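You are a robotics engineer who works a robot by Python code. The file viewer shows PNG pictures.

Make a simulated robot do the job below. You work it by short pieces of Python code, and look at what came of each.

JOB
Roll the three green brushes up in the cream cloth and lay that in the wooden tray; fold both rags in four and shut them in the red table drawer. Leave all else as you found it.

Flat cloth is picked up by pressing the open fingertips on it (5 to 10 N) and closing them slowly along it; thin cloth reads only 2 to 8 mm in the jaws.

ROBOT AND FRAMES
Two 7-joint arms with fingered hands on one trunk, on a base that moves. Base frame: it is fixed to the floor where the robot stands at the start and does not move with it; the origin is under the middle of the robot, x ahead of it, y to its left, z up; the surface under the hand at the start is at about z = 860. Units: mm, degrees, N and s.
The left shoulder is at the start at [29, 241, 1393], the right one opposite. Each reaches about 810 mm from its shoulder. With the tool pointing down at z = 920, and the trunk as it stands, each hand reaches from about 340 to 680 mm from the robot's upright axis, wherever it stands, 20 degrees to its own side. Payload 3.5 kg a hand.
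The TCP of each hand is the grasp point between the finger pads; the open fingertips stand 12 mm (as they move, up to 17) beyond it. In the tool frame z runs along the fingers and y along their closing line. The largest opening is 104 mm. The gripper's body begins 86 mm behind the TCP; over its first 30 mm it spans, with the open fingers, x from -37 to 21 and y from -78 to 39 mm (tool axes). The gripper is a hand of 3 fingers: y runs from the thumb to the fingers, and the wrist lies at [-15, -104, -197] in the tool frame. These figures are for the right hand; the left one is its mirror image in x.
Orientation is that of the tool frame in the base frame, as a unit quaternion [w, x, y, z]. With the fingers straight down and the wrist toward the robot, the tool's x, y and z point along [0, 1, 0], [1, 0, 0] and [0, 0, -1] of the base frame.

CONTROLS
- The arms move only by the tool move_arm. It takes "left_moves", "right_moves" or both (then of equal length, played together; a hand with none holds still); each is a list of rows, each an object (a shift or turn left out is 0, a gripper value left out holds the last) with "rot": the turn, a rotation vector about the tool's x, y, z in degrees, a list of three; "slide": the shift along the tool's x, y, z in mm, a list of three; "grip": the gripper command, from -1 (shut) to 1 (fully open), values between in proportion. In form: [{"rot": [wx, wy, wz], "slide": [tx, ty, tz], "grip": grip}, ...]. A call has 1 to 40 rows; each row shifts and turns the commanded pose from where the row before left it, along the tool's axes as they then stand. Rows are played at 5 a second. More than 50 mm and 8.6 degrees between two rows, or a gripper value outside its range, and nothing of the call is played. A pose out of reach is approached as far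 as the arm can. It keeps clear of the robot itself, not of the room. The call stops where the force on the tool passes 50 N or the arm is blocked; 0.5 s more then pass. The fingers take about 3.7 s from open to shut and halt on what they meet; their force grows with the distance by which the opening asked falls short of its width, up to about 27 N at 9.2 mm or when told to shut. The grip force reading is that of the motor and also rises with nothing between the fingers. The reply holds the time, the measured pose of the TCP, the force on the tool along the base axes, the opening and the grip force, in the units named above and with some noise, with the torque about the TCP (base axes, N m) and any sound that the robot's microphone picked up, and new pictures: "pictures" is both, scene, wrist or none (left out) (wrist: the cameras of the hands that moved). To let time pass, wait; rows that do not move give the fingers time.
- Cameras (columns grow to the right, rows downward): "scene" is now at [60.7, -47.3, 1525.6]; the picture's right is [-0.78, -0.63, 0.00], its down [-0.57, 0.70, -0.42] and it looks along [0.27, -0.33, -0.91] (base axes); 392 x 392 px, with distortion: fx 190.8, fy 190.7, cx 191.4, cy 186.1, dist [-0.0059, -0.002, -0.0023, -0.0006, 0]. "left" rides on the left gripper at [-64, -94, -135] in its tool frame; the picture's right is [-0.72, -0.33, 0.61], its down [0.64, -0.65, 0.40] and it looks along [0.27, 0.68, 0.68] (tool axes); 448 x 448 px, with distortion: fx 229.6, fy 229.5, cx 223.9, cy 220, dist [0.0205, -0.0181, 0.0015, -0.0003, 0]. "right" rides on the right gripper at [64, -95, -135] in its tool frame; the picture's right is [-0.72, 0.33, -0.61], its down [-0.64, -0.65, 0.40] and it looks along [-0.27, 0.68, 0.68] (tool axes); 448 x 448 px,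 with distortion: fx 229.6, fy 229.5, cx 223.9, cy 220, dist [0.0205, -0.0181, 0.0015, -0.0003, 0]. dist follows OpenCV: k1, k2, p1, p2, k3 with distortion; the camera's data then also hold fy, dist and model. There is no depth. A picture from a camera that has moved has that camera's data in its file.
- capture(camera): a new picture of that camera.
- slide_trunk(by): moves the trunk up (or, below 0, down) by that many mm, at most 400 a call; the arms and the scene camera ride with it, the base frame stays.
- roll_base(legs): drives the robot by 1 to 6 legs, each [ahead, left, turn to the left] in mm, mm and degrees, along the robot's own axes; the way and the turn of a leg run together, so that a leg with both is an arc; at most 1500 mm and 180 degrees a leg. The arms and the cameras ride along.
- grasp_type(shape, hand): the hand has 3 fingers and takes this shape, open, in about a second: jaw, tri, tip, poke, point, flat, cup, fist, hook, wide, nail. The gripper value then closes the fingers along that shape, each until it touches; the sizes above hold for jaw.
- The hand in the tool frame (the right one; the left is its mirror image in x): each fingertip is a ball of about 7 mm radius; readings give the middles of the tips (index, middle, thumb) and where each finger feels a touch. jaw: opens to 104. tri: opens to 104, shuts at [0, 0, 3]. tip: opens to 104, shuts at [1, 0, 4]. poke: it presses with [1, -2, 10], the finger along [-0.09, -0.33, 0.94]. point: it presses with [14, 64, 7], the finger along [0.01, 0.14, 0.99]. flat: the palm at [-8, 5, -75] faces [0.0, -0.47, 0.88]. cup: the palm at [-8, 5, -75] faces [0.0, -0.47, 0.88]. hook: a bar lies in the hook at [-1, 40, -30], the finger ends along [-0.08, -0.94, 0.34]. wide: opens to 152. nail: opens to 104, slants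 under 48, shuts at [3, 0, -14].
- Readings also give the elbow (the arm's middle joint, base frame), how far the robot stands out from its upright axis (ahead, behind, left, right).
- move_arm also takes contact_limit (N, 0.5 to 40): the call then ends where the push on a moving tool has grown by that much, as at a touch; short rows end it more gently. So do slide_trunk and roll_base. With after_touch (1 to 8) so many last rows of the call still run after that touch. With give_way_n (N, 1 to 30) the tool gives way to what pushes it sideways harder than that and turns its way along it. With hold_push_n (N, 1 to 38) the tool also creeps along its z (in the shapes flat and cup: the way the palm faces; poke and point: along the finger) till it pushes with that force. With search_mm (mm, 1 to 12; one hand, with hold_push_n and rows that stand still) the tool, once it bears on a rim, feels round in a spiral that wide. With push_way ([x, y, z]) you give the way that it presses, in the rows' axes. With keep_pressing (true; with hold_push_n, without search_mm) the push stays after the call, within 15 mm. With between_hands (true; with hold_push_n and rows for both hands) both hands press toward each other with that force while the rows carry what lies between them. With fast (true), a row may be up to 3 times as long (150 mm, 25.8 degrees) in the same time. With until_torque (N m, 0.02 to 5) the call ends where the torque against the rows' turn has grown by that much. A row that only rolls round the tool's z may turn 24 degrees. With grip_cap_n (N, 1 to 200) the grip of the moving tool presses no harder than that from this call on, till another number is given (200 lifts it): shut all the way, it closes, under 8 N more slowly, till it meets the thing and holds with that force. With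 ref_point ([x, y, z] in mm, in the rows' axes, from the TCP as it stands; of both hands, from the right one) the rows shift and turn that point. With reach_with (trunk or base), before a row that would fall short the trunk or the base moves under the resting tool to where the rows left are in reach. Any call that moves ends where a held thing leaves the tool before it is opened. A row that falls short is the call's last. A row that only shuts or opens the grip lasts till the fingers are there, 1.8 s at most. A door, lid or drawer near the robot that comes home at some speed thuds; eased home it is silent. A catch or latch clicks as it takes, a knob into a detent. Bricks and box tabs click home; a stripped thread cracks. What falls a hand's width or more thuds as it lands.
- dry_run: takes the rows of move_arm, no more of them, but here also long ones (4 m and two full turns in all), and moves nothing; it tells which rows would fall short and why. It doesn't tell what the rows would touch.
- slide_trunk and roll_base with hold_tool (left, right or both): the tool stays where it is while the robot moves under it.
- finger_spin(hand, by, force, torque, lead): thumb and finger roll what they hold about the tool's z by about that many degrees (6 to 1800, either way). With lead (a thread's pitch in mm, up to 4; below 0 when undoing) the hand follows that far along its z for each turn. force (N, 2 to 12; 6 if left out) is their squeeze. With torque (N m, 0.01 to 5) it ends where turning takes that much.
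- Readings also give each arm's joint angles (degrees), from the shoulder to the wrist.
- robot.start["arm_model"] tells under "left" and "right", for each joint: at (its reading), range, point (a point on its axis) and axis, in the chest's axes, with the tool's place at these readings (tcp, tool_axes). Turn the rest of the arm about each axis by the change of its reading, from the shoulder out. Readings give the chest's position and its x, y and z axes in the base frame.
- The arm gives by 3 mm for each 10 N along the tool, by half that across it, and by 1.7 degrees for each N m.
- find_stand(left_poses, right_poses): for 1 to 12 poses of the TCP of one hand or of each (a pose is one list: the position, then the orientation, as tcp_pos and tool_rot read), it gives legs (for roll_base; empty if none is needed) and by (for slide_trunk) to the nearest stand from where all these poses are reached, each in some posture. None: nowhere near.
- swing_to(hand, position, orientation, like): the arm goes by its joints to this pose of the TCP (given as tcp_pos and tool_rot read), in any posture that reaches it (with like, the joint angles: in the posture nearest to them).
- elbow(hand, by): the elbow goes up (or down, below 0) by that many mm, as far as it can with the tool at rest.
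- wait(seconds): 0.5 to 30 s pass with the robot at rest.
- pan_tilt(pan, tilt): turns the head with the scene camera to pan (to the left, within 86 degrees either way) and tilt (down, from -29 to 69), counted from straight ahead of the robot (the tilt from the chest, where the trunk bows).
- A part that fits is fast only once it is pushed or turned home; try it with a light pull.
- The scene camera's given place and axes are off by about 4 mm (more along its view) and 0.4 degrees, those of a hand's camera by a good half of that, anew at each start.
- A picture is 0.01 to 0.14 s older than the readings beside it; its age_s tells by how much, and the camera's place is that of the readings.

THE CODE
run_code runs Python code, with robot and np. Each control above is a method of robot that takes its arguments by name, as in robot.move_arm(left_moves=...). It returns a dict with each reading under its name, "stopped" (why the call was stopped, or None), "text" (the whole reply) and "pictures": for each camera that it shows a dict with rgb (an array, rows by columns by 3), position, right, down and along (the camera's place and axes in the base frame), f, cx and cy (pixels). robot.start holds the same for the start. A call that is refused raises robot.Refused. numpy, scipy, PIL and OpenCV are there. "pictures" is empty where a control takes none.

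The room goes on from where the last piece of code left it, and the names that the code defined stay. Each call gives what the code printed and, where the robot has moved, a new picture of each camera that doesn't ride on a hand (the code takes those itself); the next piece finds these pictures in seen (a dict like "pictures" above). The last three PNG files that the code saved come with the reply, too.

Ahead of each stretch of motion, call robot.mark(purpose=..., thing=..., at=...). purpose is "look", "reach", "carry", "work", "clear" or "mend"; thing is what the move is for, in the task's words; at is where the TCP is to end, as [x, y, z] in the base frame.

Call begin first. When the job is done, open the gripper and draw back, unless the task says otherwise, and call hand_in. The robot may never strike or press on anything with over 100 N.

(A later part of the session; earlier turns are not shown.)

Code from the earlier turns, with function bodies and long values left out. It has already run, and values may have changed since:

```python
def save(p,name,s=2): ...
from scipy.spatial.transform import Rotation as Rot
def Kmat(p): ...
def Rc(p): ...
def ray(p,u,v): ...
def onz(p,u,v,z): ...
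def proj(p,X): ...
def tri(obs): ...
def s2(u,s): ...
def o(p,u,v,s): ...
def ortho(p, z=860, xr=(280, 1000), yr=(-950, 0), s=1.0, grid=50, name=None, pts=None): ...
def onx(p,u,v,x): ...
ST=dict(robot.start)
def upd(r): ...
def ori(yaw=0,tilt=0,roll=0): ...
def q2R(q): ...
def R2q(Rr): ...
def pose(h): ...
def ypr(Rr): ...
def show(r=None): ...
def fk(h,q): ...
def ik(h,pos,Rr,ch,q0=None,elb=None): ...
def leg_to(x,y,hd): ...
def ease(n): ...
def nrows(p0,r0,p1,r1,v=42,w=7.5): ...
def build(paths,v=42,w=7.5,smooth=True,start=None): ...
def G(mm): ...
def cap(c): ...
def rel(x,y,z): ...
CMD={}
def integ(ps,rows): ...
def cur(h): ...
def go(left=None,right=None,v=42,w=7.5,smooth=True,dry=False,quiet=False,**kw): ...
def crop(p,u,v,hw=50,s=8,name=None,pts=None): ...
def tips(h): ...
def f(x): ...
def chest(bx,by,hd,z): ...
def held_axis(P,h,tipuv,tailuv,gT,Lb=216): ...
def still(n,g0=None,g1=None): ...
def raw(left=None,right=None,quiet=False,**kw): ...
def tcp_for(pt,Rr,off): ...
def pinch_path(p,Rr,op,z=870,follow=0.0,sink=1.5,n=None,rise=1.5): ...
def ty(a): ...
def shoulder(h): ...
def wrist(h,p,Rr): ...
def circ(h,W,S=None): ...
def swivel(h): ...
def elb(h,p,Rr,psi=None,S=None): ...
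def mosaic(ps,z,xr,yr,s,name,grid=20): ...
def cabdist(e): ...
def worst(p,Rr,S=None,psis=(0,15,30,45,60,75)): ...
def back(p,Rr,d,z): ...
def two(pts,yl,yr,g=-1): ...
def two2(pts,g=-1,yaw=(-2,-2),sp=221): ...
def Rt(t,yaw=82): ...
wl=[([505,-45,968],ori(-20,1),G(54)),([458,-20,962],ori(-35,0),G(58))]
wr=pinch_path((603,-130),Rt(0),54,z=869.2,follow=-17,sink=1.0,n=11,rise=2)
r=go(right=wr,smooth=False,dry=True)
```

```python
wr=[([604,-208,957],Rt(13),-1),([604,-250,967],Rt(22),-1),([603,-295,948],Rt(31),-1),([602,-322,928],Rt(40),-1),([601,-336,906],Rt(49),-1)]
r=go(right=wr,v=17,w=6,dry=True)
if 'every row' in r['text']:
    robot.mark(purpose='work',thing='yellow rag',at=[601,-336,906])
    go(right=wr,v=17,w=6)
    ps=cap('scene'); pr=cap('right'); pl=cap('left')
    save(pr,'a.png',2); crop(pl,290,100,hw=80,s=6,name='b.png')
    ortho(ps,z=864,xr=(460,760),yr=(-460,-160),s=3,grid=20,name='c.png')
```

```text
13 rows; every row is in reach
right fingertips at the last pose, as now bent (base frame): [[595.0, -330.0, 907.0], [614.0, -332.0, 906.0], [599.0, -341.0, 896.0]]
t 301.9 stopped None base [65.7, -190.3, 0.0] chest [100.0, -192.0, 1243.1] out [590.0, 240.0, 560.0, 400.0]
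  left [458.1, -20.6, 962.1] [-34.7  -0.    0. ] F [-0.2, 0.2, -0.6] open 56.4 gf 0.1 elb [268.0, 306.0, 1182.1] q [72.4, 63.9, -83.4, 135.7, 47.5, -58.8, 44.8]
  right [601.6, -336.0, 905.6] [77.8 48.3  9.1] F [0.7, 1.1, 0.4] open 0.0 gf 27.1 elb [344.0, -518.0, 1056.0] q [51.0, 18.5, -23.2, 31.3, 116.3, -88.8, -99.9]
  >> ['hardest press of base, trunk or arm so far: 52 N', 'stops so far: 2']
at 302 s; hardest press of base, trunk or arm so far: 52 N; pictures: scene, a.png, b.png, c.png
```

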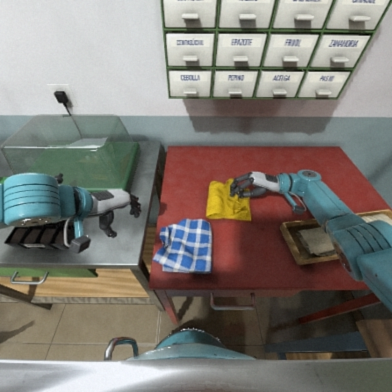

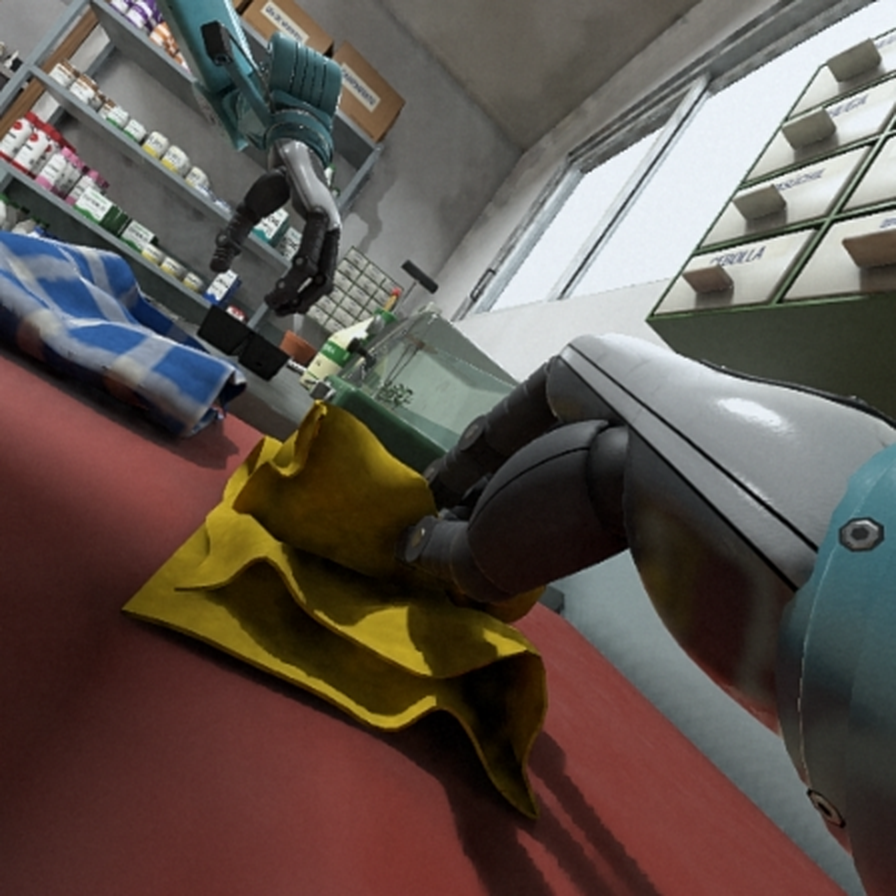

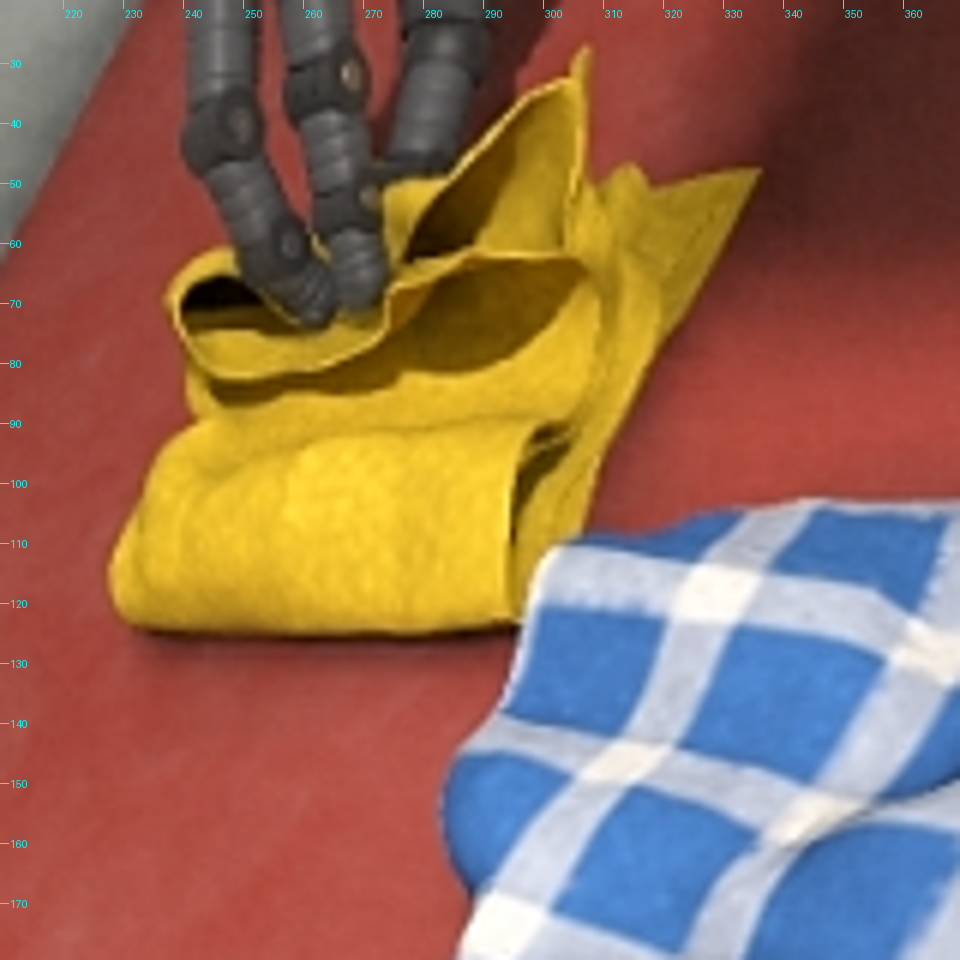

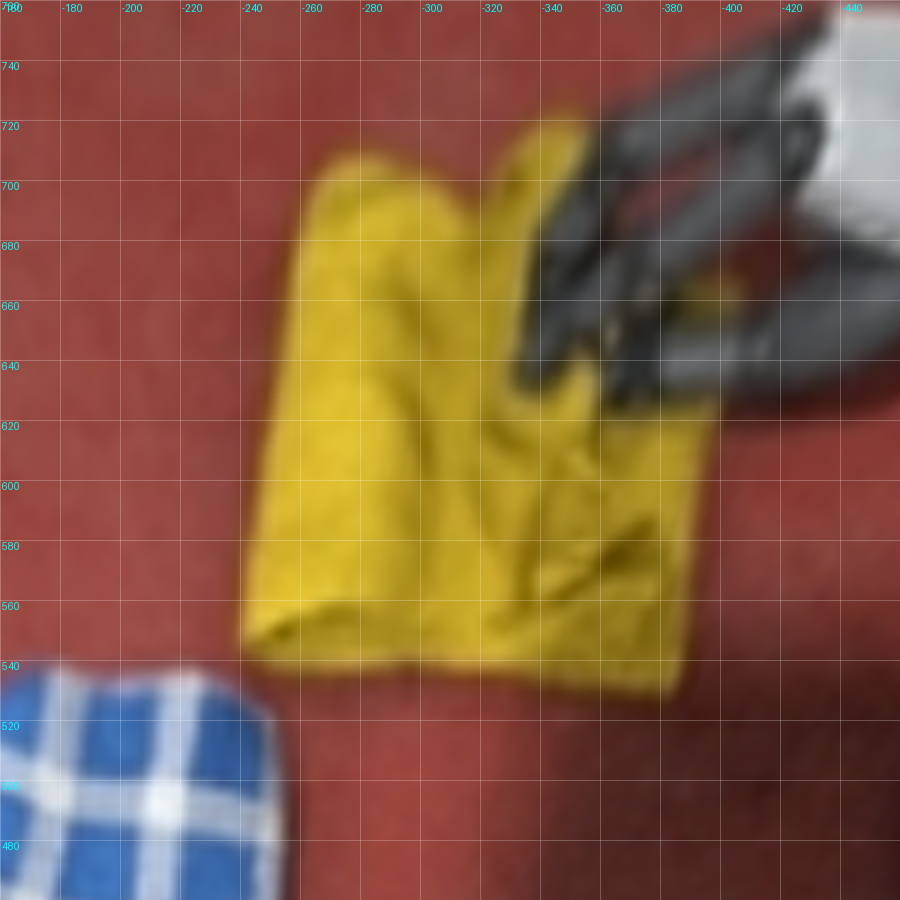

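```python
wr=[([601,-342,907],Rt(48,81),G(16),3),([601,-358,906],Rt(46,79),G(26),3),([600,-398,903],Rt(40,76),G(26),3),([598,-428,912],Rt(34,74),G(30),2),([598,-420,962],Rt(18,76),G(44),3)]
print([(np.array(w[0])+w[1].apply([64,-95,-135])).round() for w in wr])
r=go(right=wr,smooth=False,dry=True)
if 'every row' in r['text']:
    robot.mark(purpose='clear',thing='yellow rag',at=[598,-420,962])
    go(right=wr,smooth=False)
    ps=cap('scene'); pr=cap('right'); pl=cap('left')
    save(pr,'a.png',2); crop(pl,290,85,hw=70,s=7,name='b.png')
    ortho(ps,z=868,xr=(460,760),yr=(-460,-160),s=3,grid=20,name='c.png')
```

```text
[array([ 523., -498.,  935.]), array([ 520., -511.,  941.]), array([ 515., -544.,  957.]), array([ 510., -565.,  983.]), array([ 513., -535., 1067.])]
14 rows; every row is in reach
right fingertips at the last pose, as now bent (base frame): [[594.0, -412.0, 959.0], [611.0, -417.0, 959.0], [595.0, -427.0, 956.0]]
t 305.3 stopped None base [65.7, -190.3, 0.0] chest [100.0, -192.0, 1242.7] out [580.0, 240.0, 560.0, 490.0]
  left [457.9, -20.5, 962.1] [-34.7  -0.    0. ] F [0.0, 0.4, -0.4] open 56.4 gf 0.0 elb [268.0, 306.0, 1181.0] q [72.5, 63.9, -83.4, 135.7, 47.5, -58.9, 44.8]
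  right [598.6, -420.6, 962.1] [75.4 16.9  4.5] F [0.5, 0.2, -0.4] open 42.4 gf 0.1 elb [312.0, -612.0, 1090.0] q [52.0, 39.2, -33.2, 70.6, 100.9, -79.0, -64.2]
  >> ['hardest press of base, trunk or arm so far: 52 N', 'stops so far: 2']
at 305 s; hardest press of base, trunk or arm so far: 52 N; pictures: scene, a.png, b.png, c.png
```

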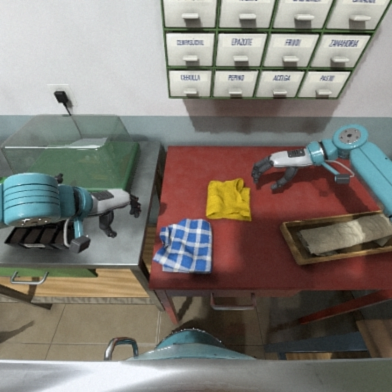

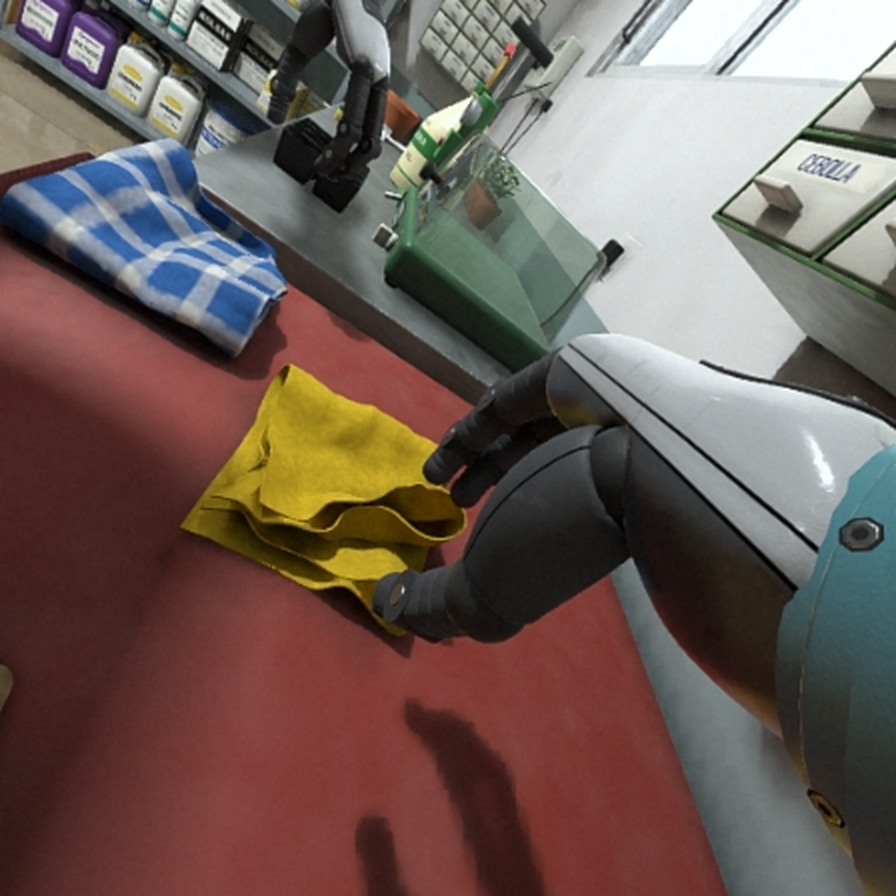

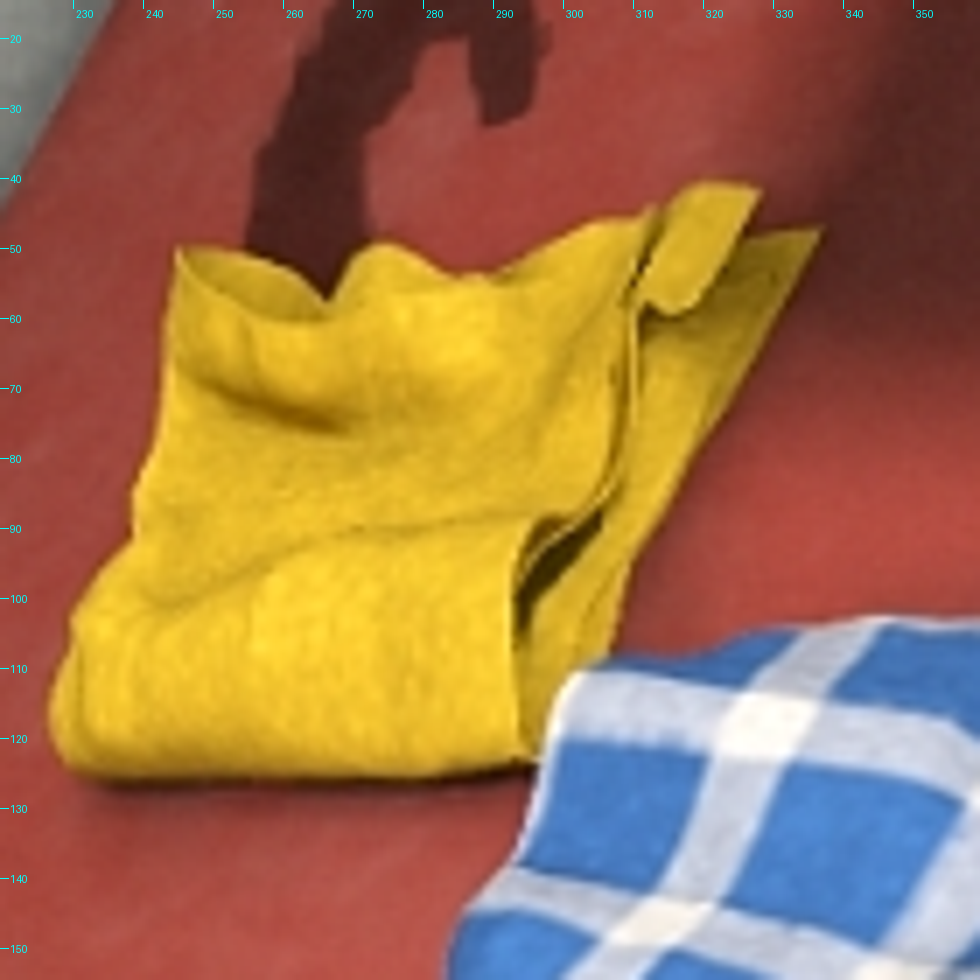

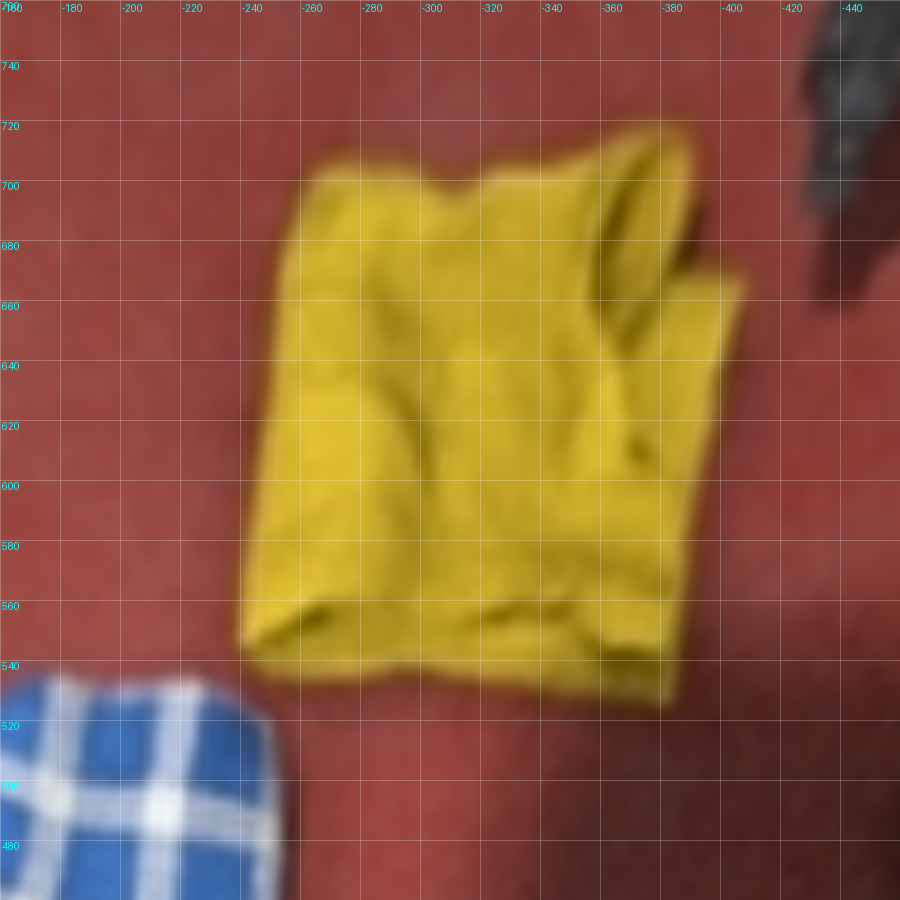

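```python
def path_ok(ch,poses,q0):
    out=[];q=np.array(q0,float)
    for p,Rr in poses:
        e,qq,el,wr_=ik('right',np.array(p,float),Rr,ch,q0=q); q=qq; out.append((e,qq,el))
    return out
def PS(t,yw): return [([296,-314,780],ori(yw,t)),([180,-314,780],ori(yw,t)),([70,-314,780],ori(yw,t))]
rag=[([606,-266,869],ori(80,0)),([240,-400,880],ori(85,0)),([240,-335,760],ori(85,0)),([442,-232,869],ori(88,0)),([240,-190,880],ori(88,0)),([240,-275,760],ori(88,0))]
for bx,by,hd,cz in[(50,70,0,1243),(50,70,0,1143),(20,70,0,1143),(60,80,-15,1143),(80,80,-20,1143),(80,80,-15,1243),(-60,70,0,1143)]:
    ch=chest(bx,by,hd,cz); print((bx,by,hd,cz))
    for t,yw in[(45,0),(60,0),(50,-20)]:
        o_=path_ok(ch,PS(t,yw),[-10,25,-10,90,0,0,0]); print('   pull',t,yw,[a[0] for a in o_],o_[-1][1],o_[-1][2])
    o_=path_ok(ch,rag,ST['right_joint angles']); print('   rag',[a[0] for a in o_],o_[0][1],o_[2][1],o_[4][1])
```

```text
(50, 70, 0, 1243)
   pull 45 0 [0.0, 0.0, 0.0] [-63.  11.  17.  76.   0.  73.  20.] [-161. -234. 1108.]
   pull 60 0 [0.0, 0.0, 0.0] [-50.  15.   7.  53.  11.  98.  15.] [-121. -254. 1056.]
   pull 50 -20 [0.0, 0.0, 0.0] [-61.   0.  16.  78.  13.  72.  12.] [-162. -179. 1096.]
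   rag [0.0, 0.0, 0.0, 0.0, 0.0, 0.0] [ 62.  34. -42.  39.  90. -82. -90.] [  46.   88. -104.  100.  145.  -32. -129.] [  69.   95. -110.  140.   88.  -33.  -59.]
(50, 70, 0, 1143)
   pull 45 0 [0.0, 0.0, 0.0] [-63. -14.  51.  98. -30.  77.  53.] [-157. -118. 1028.]
   pull 60 0 [0.0, 0.0, 0.0] [-63.  -2.  35.  83.  -8.  89.  34.] [-159. -175. 1022.]
   pull 50 -20 [0.0, 0.0, 12.1] [-63. -20.  43.  96. -14.  71.  40.] [-149.  -86. 1028.]
   rag [0.0, 0.0, 0.0, 0.0, 38.1, 0.0] [ 65.  44. -38.  61.  92. -90. -73.] [  71.  108. -111.  118.  126.  -44. -109.] [ 138.  118. -140.  141.  108.  -78.  -62.]
(20, 70, 0, 1143)
   pull 45 0 [0.0, 0.0, 0.0] [-63. -14.  48. 103. -30.  71.  53.] [-187. -121. 1027.]
   pull 60 0 [0.0, 0.0, 0.0] [-63.  -1.  33.  88.  -7.  83.  33.] [-189. -179. 1021.]
   pull 50 -20 [0.0, 0.0, 10.6] [-63. -20.  40. 102. -14.  64.  39.] [-178.  -85. 1027.]
   rag [0.0, 0.0, 0.0, 0.0, 23.5, 0.0] [ 73.  37. -41.  46.  90. -91. -80.] [  69.  103. -106.  115.  127.  -45. -106.] [ 121.  104. -129.  141.  110.  -63.  -60.]
(60, 80, -15, 1143)
   pull 45 0 [0.0, 0.0, 0.0] [-63.   2.  41. 106. -30.  66.  54.] [-211. -124. 1024.]
   pull 60 0 [0.0, 0.0, 0.0] [-63.  16.  25.  92.  -4.  78.  30.] [-214. -192. 1024.]
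   pull 50 -20 [0.0, 0.0, 0.0] [-63. -11.  37. 109. -20.  58.  43.] [-192.  -61. 1023.]
   rag [0.0, 0.0, 0.0, 0.0, 10.7, 0.0] [ 83.  15. -48.  25.  87. -91. -90.] [ 58.  88. -86. 112. 118. -53. -98.] [  93.   83. -102.  141.  109.  -56.  -57.]
(80, 80, -20, 1143)
   pull 45 0 [0.0, 0.0, 0.0] [-63.   7.  39. 107. -30.  65.  54.] [-213. -126. 1025.]
   pull 60 0 [0.0, 0.0, 0.0] [-63.  22.  22.  93.  -2.  77.  28.] [-216. -198. 1027.]
   pull 50 -20 [0.0, 0.0, 0.0] [-63.  -6.  35. 109. -20.  58.  43.] [-193.  -60. 1022.]
   rag [0.0, 0.0, 0.0, 0.0, 9.5, 0.0] [ 84.   8. -49.  21.  86. -91. -92.] [ 55.  84. -80. 112. 115. -57. -96.] [ 87.  78. -95. 141. 108. -58. -56.]
(80, 80, -15, 1243)
   pull 45 0 [0.0, 0.0, 0.0] [-61.  31.   5.  81.   9.  67.  14.] [-189. -258. 1112.]
   pull 60 0 [0.0, 0.0, 0.0] [-47.  28.  -0.  60.  10.  90.  15.] [-155. -251. 1057.]
   pull 50 -20 [0.0, 0.0, 0.0] [-59.  13.  11.  83.  11.  65.  12.] [-192. -171. 1089.]
   rag [9.6, 0.0, 0.0, 0.0, 0.0, 0.0] [  75.   10.  -52.   11.   90.  -81. -103.] [  41.   76.  -84.   96.  120.  -46. -110.] [ 59.  79. -92. 135.  91. -45. -60.]
(-60, 70, 0, 1143)
   pull 45 0 [0.0, 0.0, 0.0] [-63.  -7.  39. 113. -27.  52.  51.] [-269. -153. 1023.]
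   pull 60 0 [0.0, 0.0, 0.0] [-63.   7.  24.  99.   2.  67.  24.] [-264. -220. 1021.]
   pull 50 -20 [0.0, 0.0, 0.0] [-63. -17.  31. 116. -10.  45.  31.] [-260.  -95. 1024.]
   rag [31.8, 0.0, 0.0, 0.0, 0.0, 0.0] [ 88.  23. -51.  11.  90. -83. -96.] [  65.   92.  -94.  104.  128.  -50. -100.] [ 87.  89. -94. 134. 109. -54. -54.]
at 305 s; hardest press of base, trunk or arm so far: 52 N; pictures: none, as the robot has not moved
```

```python
RL=ori(-90,4)
wl=[([535,-130,965],ori(-62,2),G(56)),([604,-250,905],RL,G(54))]
wr=[([545,-460,970],ori(45,12),G(44)),([490,-450,968],ori(20,8),G(44))]
print([worst(np.array(w[0],float),w[1]) for w in wr],[elb('right',w[0],w[1]) for w in wr])
r=go(left=wl,right=wr,dry=True)
if 'every row' in r['text']:
    robot.mark(purpose='reach',thing='yellow rag, folded',at=[604,-252,872])
    go(left=wl,right=wr)
    ps=cap('scene'); pl=cap('left')
    print(tips('left').round())
    ortho(pl,z=870,xr=(500,720),yr=(-420,-180),s=4,grid=20,name='a.png',pts=tips('left'))
    save(pl,'b.png',2)
```

```text
[83, 65] [(array([ 201., -656., 1054.]), 376), (array([ 159., -655., 1038.]), 280)]
10 rows; every row is in reach
left fingertips at the last pose, as now bent (base frame): [[597.0, -287.0, 905.0], [614.0, -287.0, 904.0], [604.0, -214.0, 900.0]]
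right fingertips at the last pose, as now bent (base frame): [[515.0, -434.0, 968.0], [521.0, -450.0, 967.0], [462.0, -460.0, 960.0]]
t 307.9 stopped None base [65.7, -190.3, 0.0] chest [100.2, -192.0, 1242.3] out [610.0, 240.0, 310.0, 590.0]
  left [603.1, -250.5, 905.7] [-90.1   4.1  -0.2] F [-0.6, 0.3, 0.0] open 54.5 gf 0.1 elb [405.0, 43.0, 1136.0] q [74.6, 4.5, -78.6, 50.2, 101.6, -57.2, -57.0]
  right [489.5, -449.7, 967.3] [20.4  8.5  0.5] F [0.0, 0.2, -0.7] open 42.4 gf 0.1 elb [171.0, -704.0, 1115.9] q [17.0, 66.2, -23.0, 134.1, 42.6, -59.1, 33.8]
  >> ['hardest press of base, trunk or arm so far: 52 N', 'stops so far: 2']
[[ 597. -285.  905.]
 [ 614. -284.  904.]
 [ 603. -216.  900.]]
at 308 s; hardest press of base, trunk or arm so far: 52 N; pictures: scene, a.png, b.png
```

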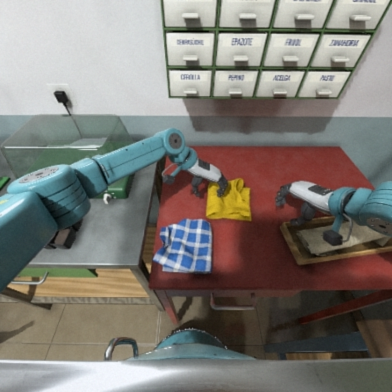

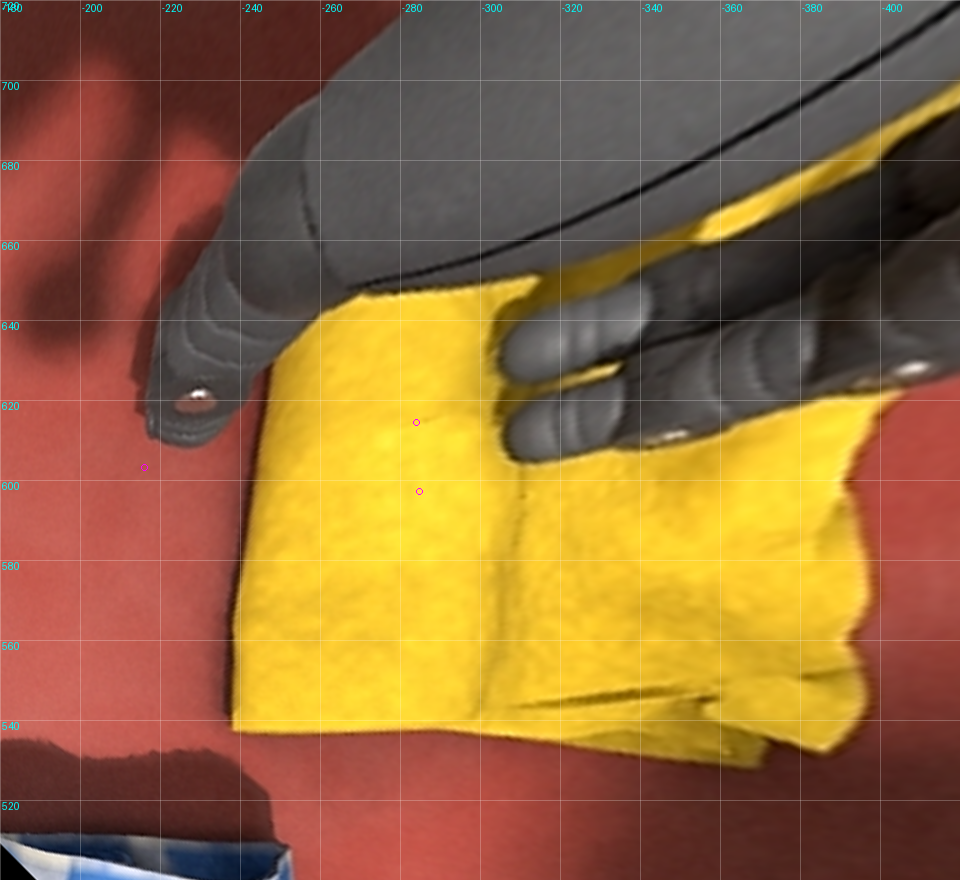

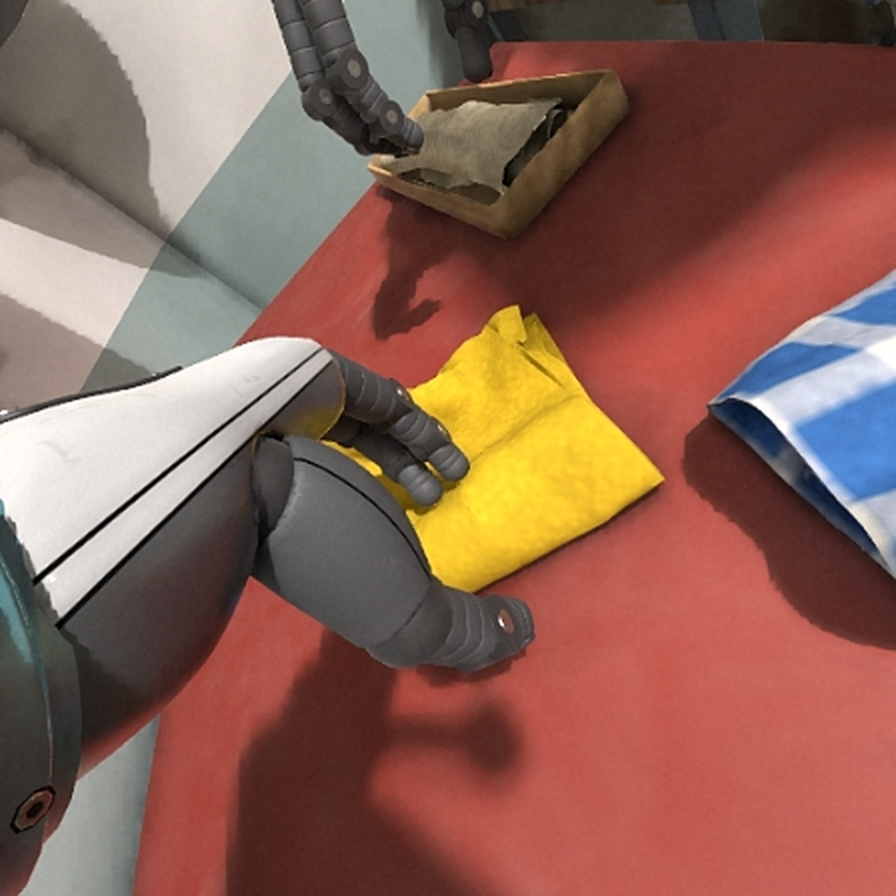

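```python
RL=ori(-92,4)
wl=pinch_path((604,-252),RL,54,z=871.3,follow=20,sink=1.0,n=11,rise=2.5)
wl=[(np.array([604,-251,888.]),RL,G(54),1)]+wl
r=go(left=wl,smooth=False,dry=True)
if 'every row' in r['text']:
    robot.mark(purpose='reach',thing='yellow rag, folded',at=[603,-272,872])
    go(left=wl,smooth=False,grip_cap_n=16)
    robot.mark(purpose='carry',thing='yellow rag, folded',at=[600,-290,935])
    go(left=[([602,-285,935],ori(-90,2),-1)],v=18)
    ps=cap('scene'); pl=cap('left'); pr=cap('right')
    save(pl,'b.png',2); crop(ps,228,195,hw=45,s=10,name='a.png'); save(pr,'c.png',2)
```

```text
19 rows; every row is in reach
left fingertips at the last pose, as now bent (base frame): [[597.0, -306.0, 871.0], [614.0, -306.0, 871.0], [605.0, -237.0, 867.0]]
t 312.1 stopped None base [65.7, -190.4, 0.0] chest [99.8, -192.1, 1242.3] out [610.0, 240.0, 300.0, 590.0]
  left [604.2, -271.6, 873.1] [-92.1   4.    0.5] F [-0.3, 1.6, 3.2] open 10.6 gf 16.2 elb [397.0, -1.0, 1126.0] q [72.0, -4.0, -76.5, 35.8, 101.8, -57.6, -67.3]
  right [489.3, -449.8, 967.3] [19.9  8.5  0.4] F [0.4, 0.2, -0.5] open 42.4 gf 0.0 elb [171.0, -704.0, 1115.0] q [17.0, 66.0, -23.0, 134.3, 42.1, -59.6, 34.4]
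  >> ['hardest press of base, trunk or arm so far: 52 N', 'stops so far: 2']
t 313.5 stopped None base [65.7, -190.4, 0.0] chest [99.9, -192.3, 1243.3] out [600.0, 240.0, 290.0, 590.0]
  left [602.2, -285.2, 934.8] [-89.9   1.8   0.2] F [-0.4, 0.3, -0.7] open 9.9 gf 15.8 elb [410.0, 12.0, 1160.0] q [79.1, -1.5, -80.8, 46.6, 101.0, -58.3, -52.1]
  right [489.6, -450.0, 967.2] [19.9  8.5  0.4] F [0.2, 0.0, -0.3] open 42.4 gf 0.0 elb [171.0, -704.0, 1116.0] q [16.9, 65.9, -23.1, 134.1, 42.0, -59.5, 34.3]
  >> ['hardest press of base, trunk or arm so far: 52 N', 'stops so far: 2']
at 314 s; hardest press of base, trunk or arm so far: 52 N; pictures: scene, b.png, a.png, c.png
```

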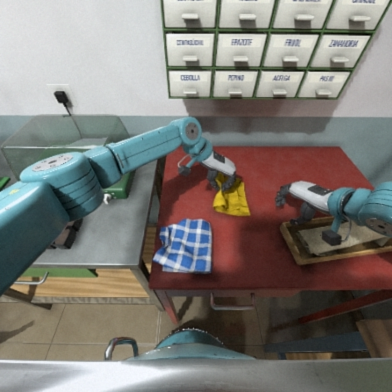

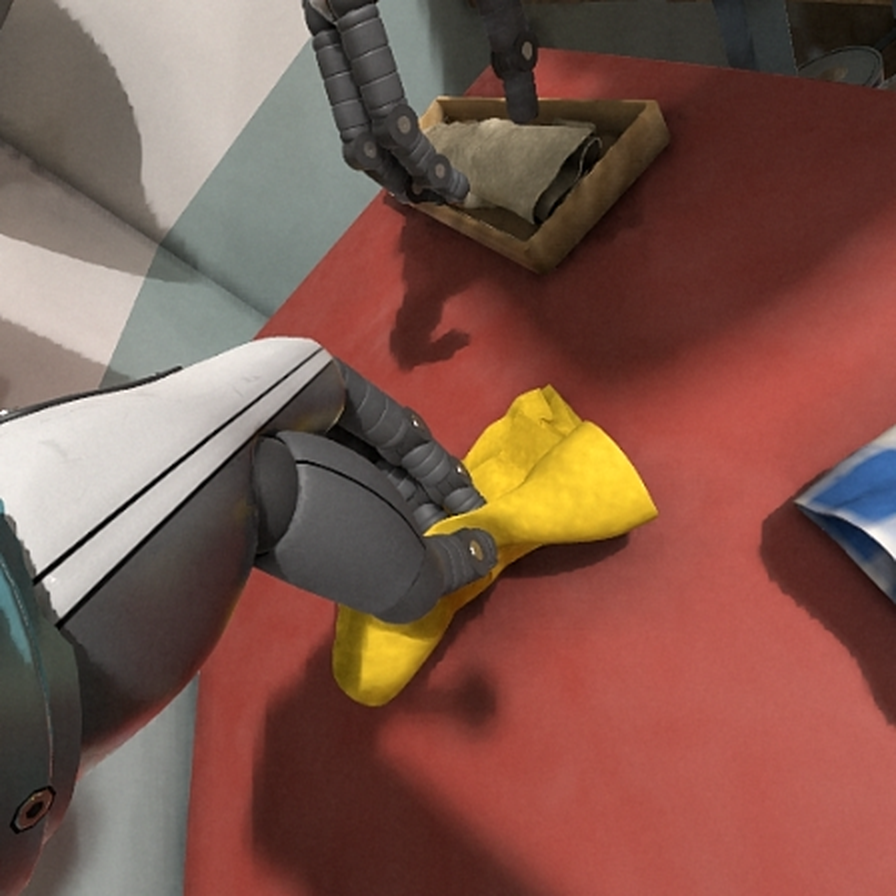

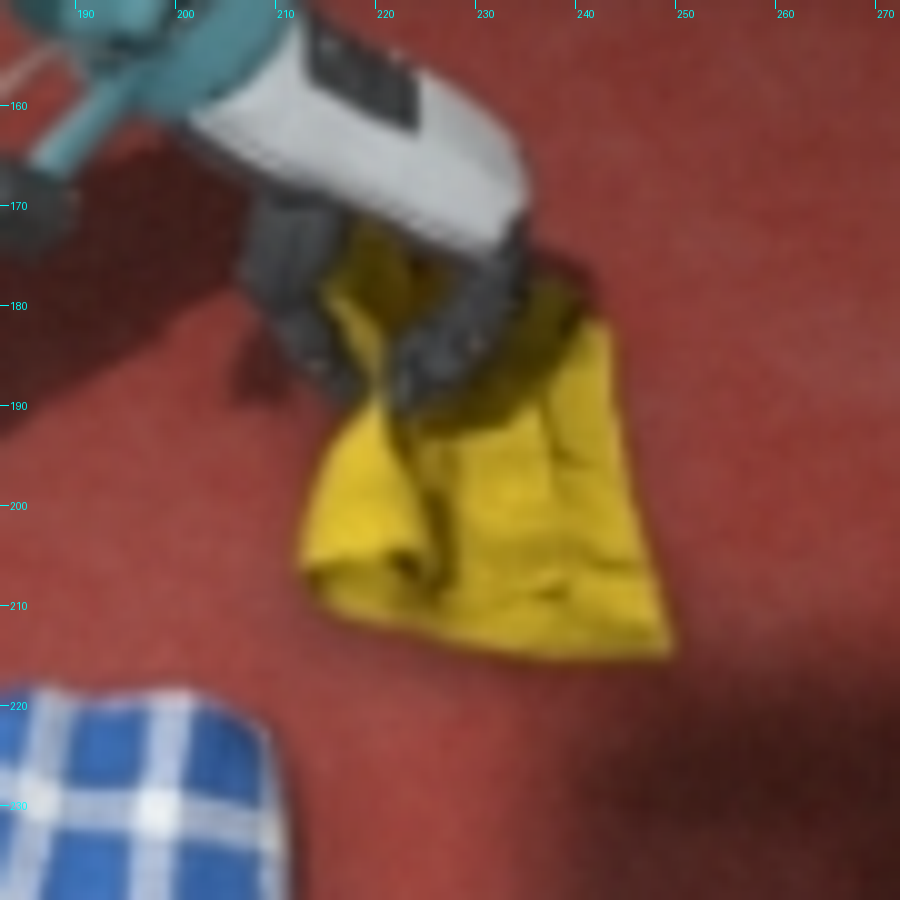

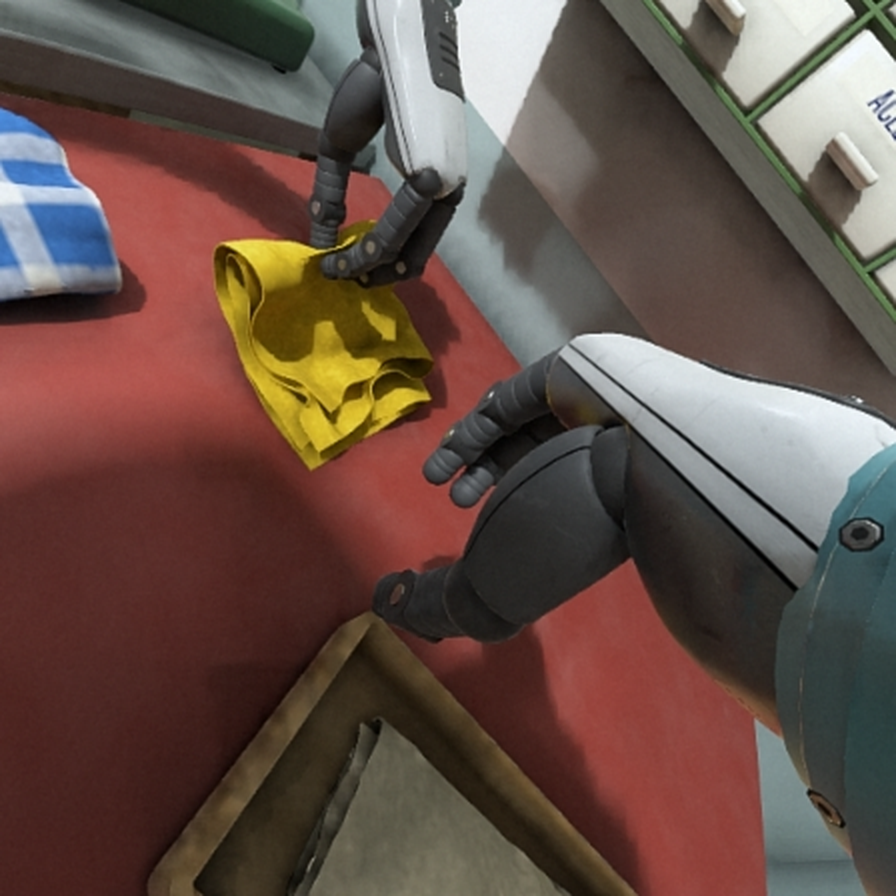

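```python
wl=[([600,-285,1000],ori(-88,2),-1),([590,-235,1052],ori(-80,4),-1)]
wr=[([492,-430,967],ori(16,10),G(44)),([495,-412,965],ori(12,12),G(44))]
print([worst(np.array(w[0],float),w[1]) for w in wr],[elb('right',w[0],w[1]) for w in wr])
r=go(left=wl,right=wr,v=22,dry=True)
if 'every row' in r['text']:
    robot.mark(purpose='carry',thing='yellow rag, folded',at=[394,-145,1052])
    go(left=wl,right=wr,v=22)
    print(ST['right_elbow'])
    if ST['right_elbow'][1]>-695:
        robot.mark(purpose='reach',thing='red table drawer handle',at=[299,-322,965])
        r=upd(robot.roll_base(legs=[leg_to(-130,-100,0)])); CMD.clear(); show(r); print([l for l in r['text'].split('\n') if 'sound' in l or 'bump' in l or 'hardest' in l])
    ps=cap('scene'); pl=cap('left'); pr=cap('right')
    save(ps,'a.png',3); save(pr,'c.png',2); save(pl,'b.png',2)
```

```text
[75, 91] [(array([ 188., -699., 1114.]), 269), (array([ 207., -691., 1110.]), 262)]
8 rows; every row is in reach
left fingertips at the last pose, as now bent (base frame): [[587.0, -243.0, 1050.0], [602.0, -242.0, 1049.0], [588.0, -228.0, 1050.0]]
right fingertips at the last pose, as now bent (base frame): [[523.0, -400.0, 967.0], [526.0, -417.0, 967.0], [467.0, -418.0, 956.0]]
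t 315.6 stopped None base [65.7, -190.4, 0.0] chest [100.3, -192.3, 1242.1] out [580.0, 240.0, 370.0, 550.0]
  left [590.0, -234.1, 1051.7] [-80.1   4.1   0.1] F [-0.2, 0.3, -0.6] open 9.9 gf 16.1 elb [417.0, 107.1, 1214.0] q [89.7, 16.7, -80.2, 76.4, 98.6, -58.3, -25.1]
  right [495.3, -412.2, 965.0] [12.1 11.7  0.1] F [0.2, -0.2, -0.1] open 42.4 gf 0.1 elb [190.0, -667.0, 1061.0] q [19.8, 53.3, -28.5, 138.0, 24.6, -72.8, 43.6]
  >> ['hardest press of base, trunk or arm so far: 52 N', 'stops so far: 2']
[190.0, -667.0, 1061.0]
t 317.6 stopped None base [-131.8, -100.0, -0.5] chest [-98.0, -98.9, 1242.2] out [580.0, 240.0, 370.0, 550.0]
  left [391.8, -143.4, 1051.9] [-80.4   4.1   0.1] F [-0.3, 0.1, -0.4] open 9.9 gf 15.7 elb [220.0, 198.0, 1214.0] q [89.7, 16.6, -80.2, 76.2, 98.6, -58.4, -25.1]
  right [296.3, -320.2, 965.7] [11.9 11.8  0.1] F [0.0, 0.0, 0.1] open 42.4 gf 0.1 elb [-9.0, -574.0, 1061.0] q [19.9, 53.3, -28.5, 138.1, 24.6, -72.9, 43.6]
['hardest press of base, trunk or arm so far: 52 N']
at 318 s; hardest press of base, trunk or arm so far: 52 N; pictures: scene, a.png, c.png, b.png
```

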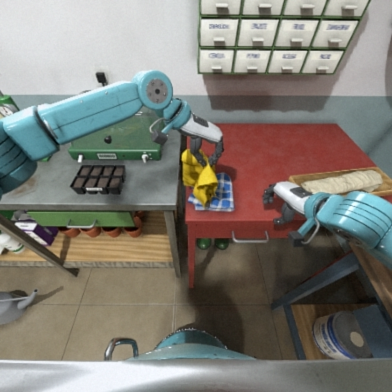

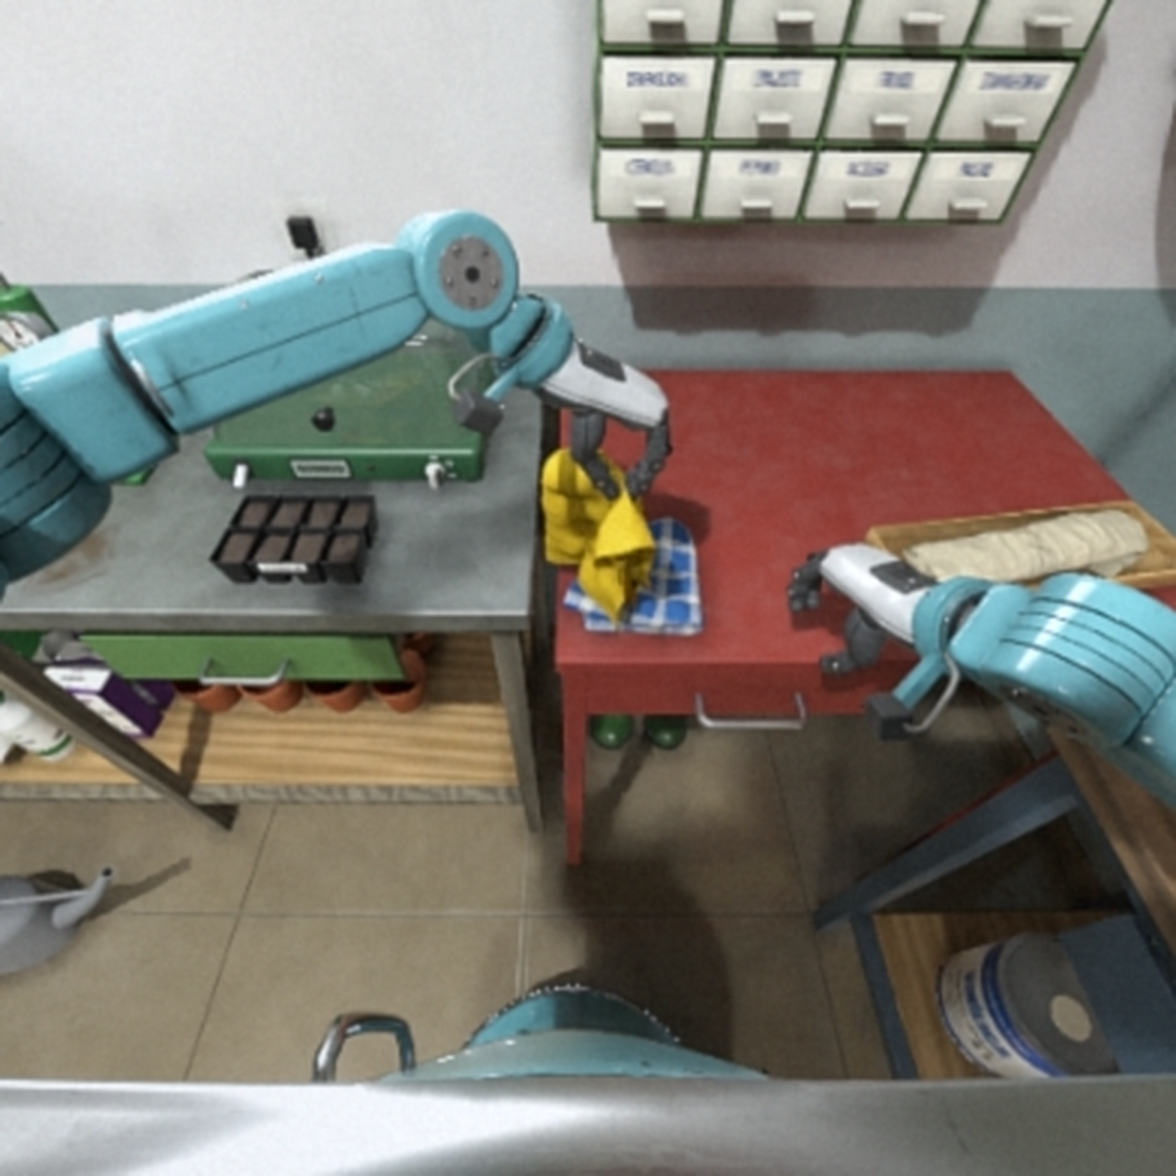

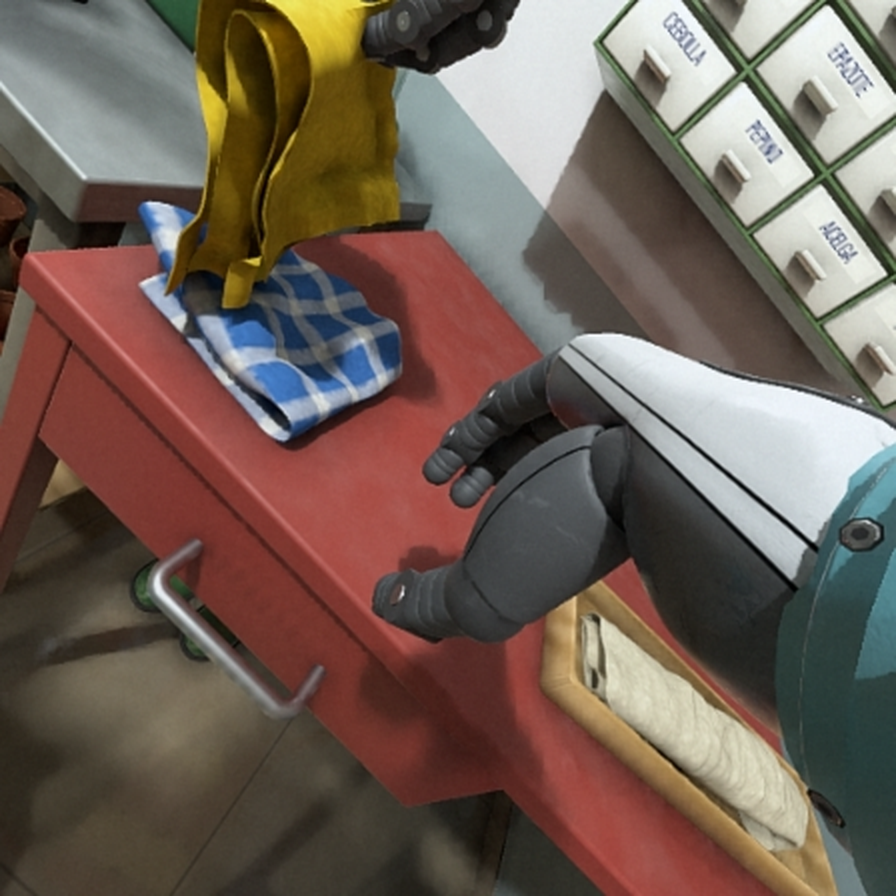

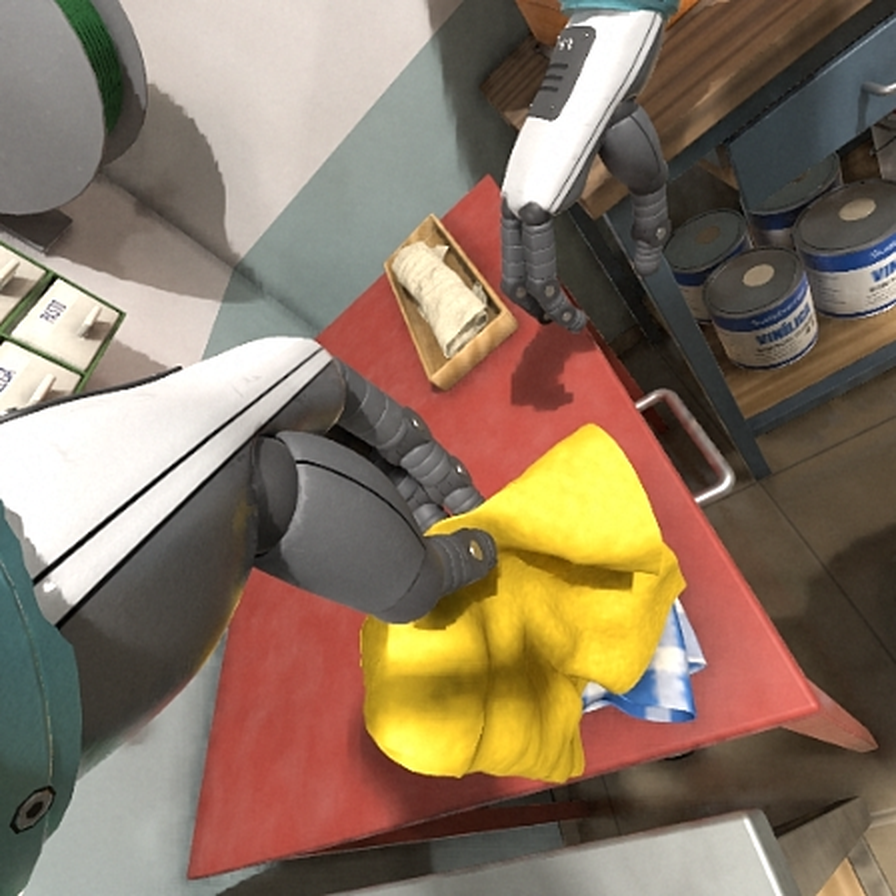

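```python
crop(pr,112,315,hw=62,s=8,name='a.png'); crop(pl,342,222,hw=40,s=12,name='b.png'); crop(ps,248,235,hw=30,s=16,name='c.png')
```

```text
at 318 s; hardest press of base, trunk or arm so far: 52 N; pictures: a.png, b.png, c.png
```

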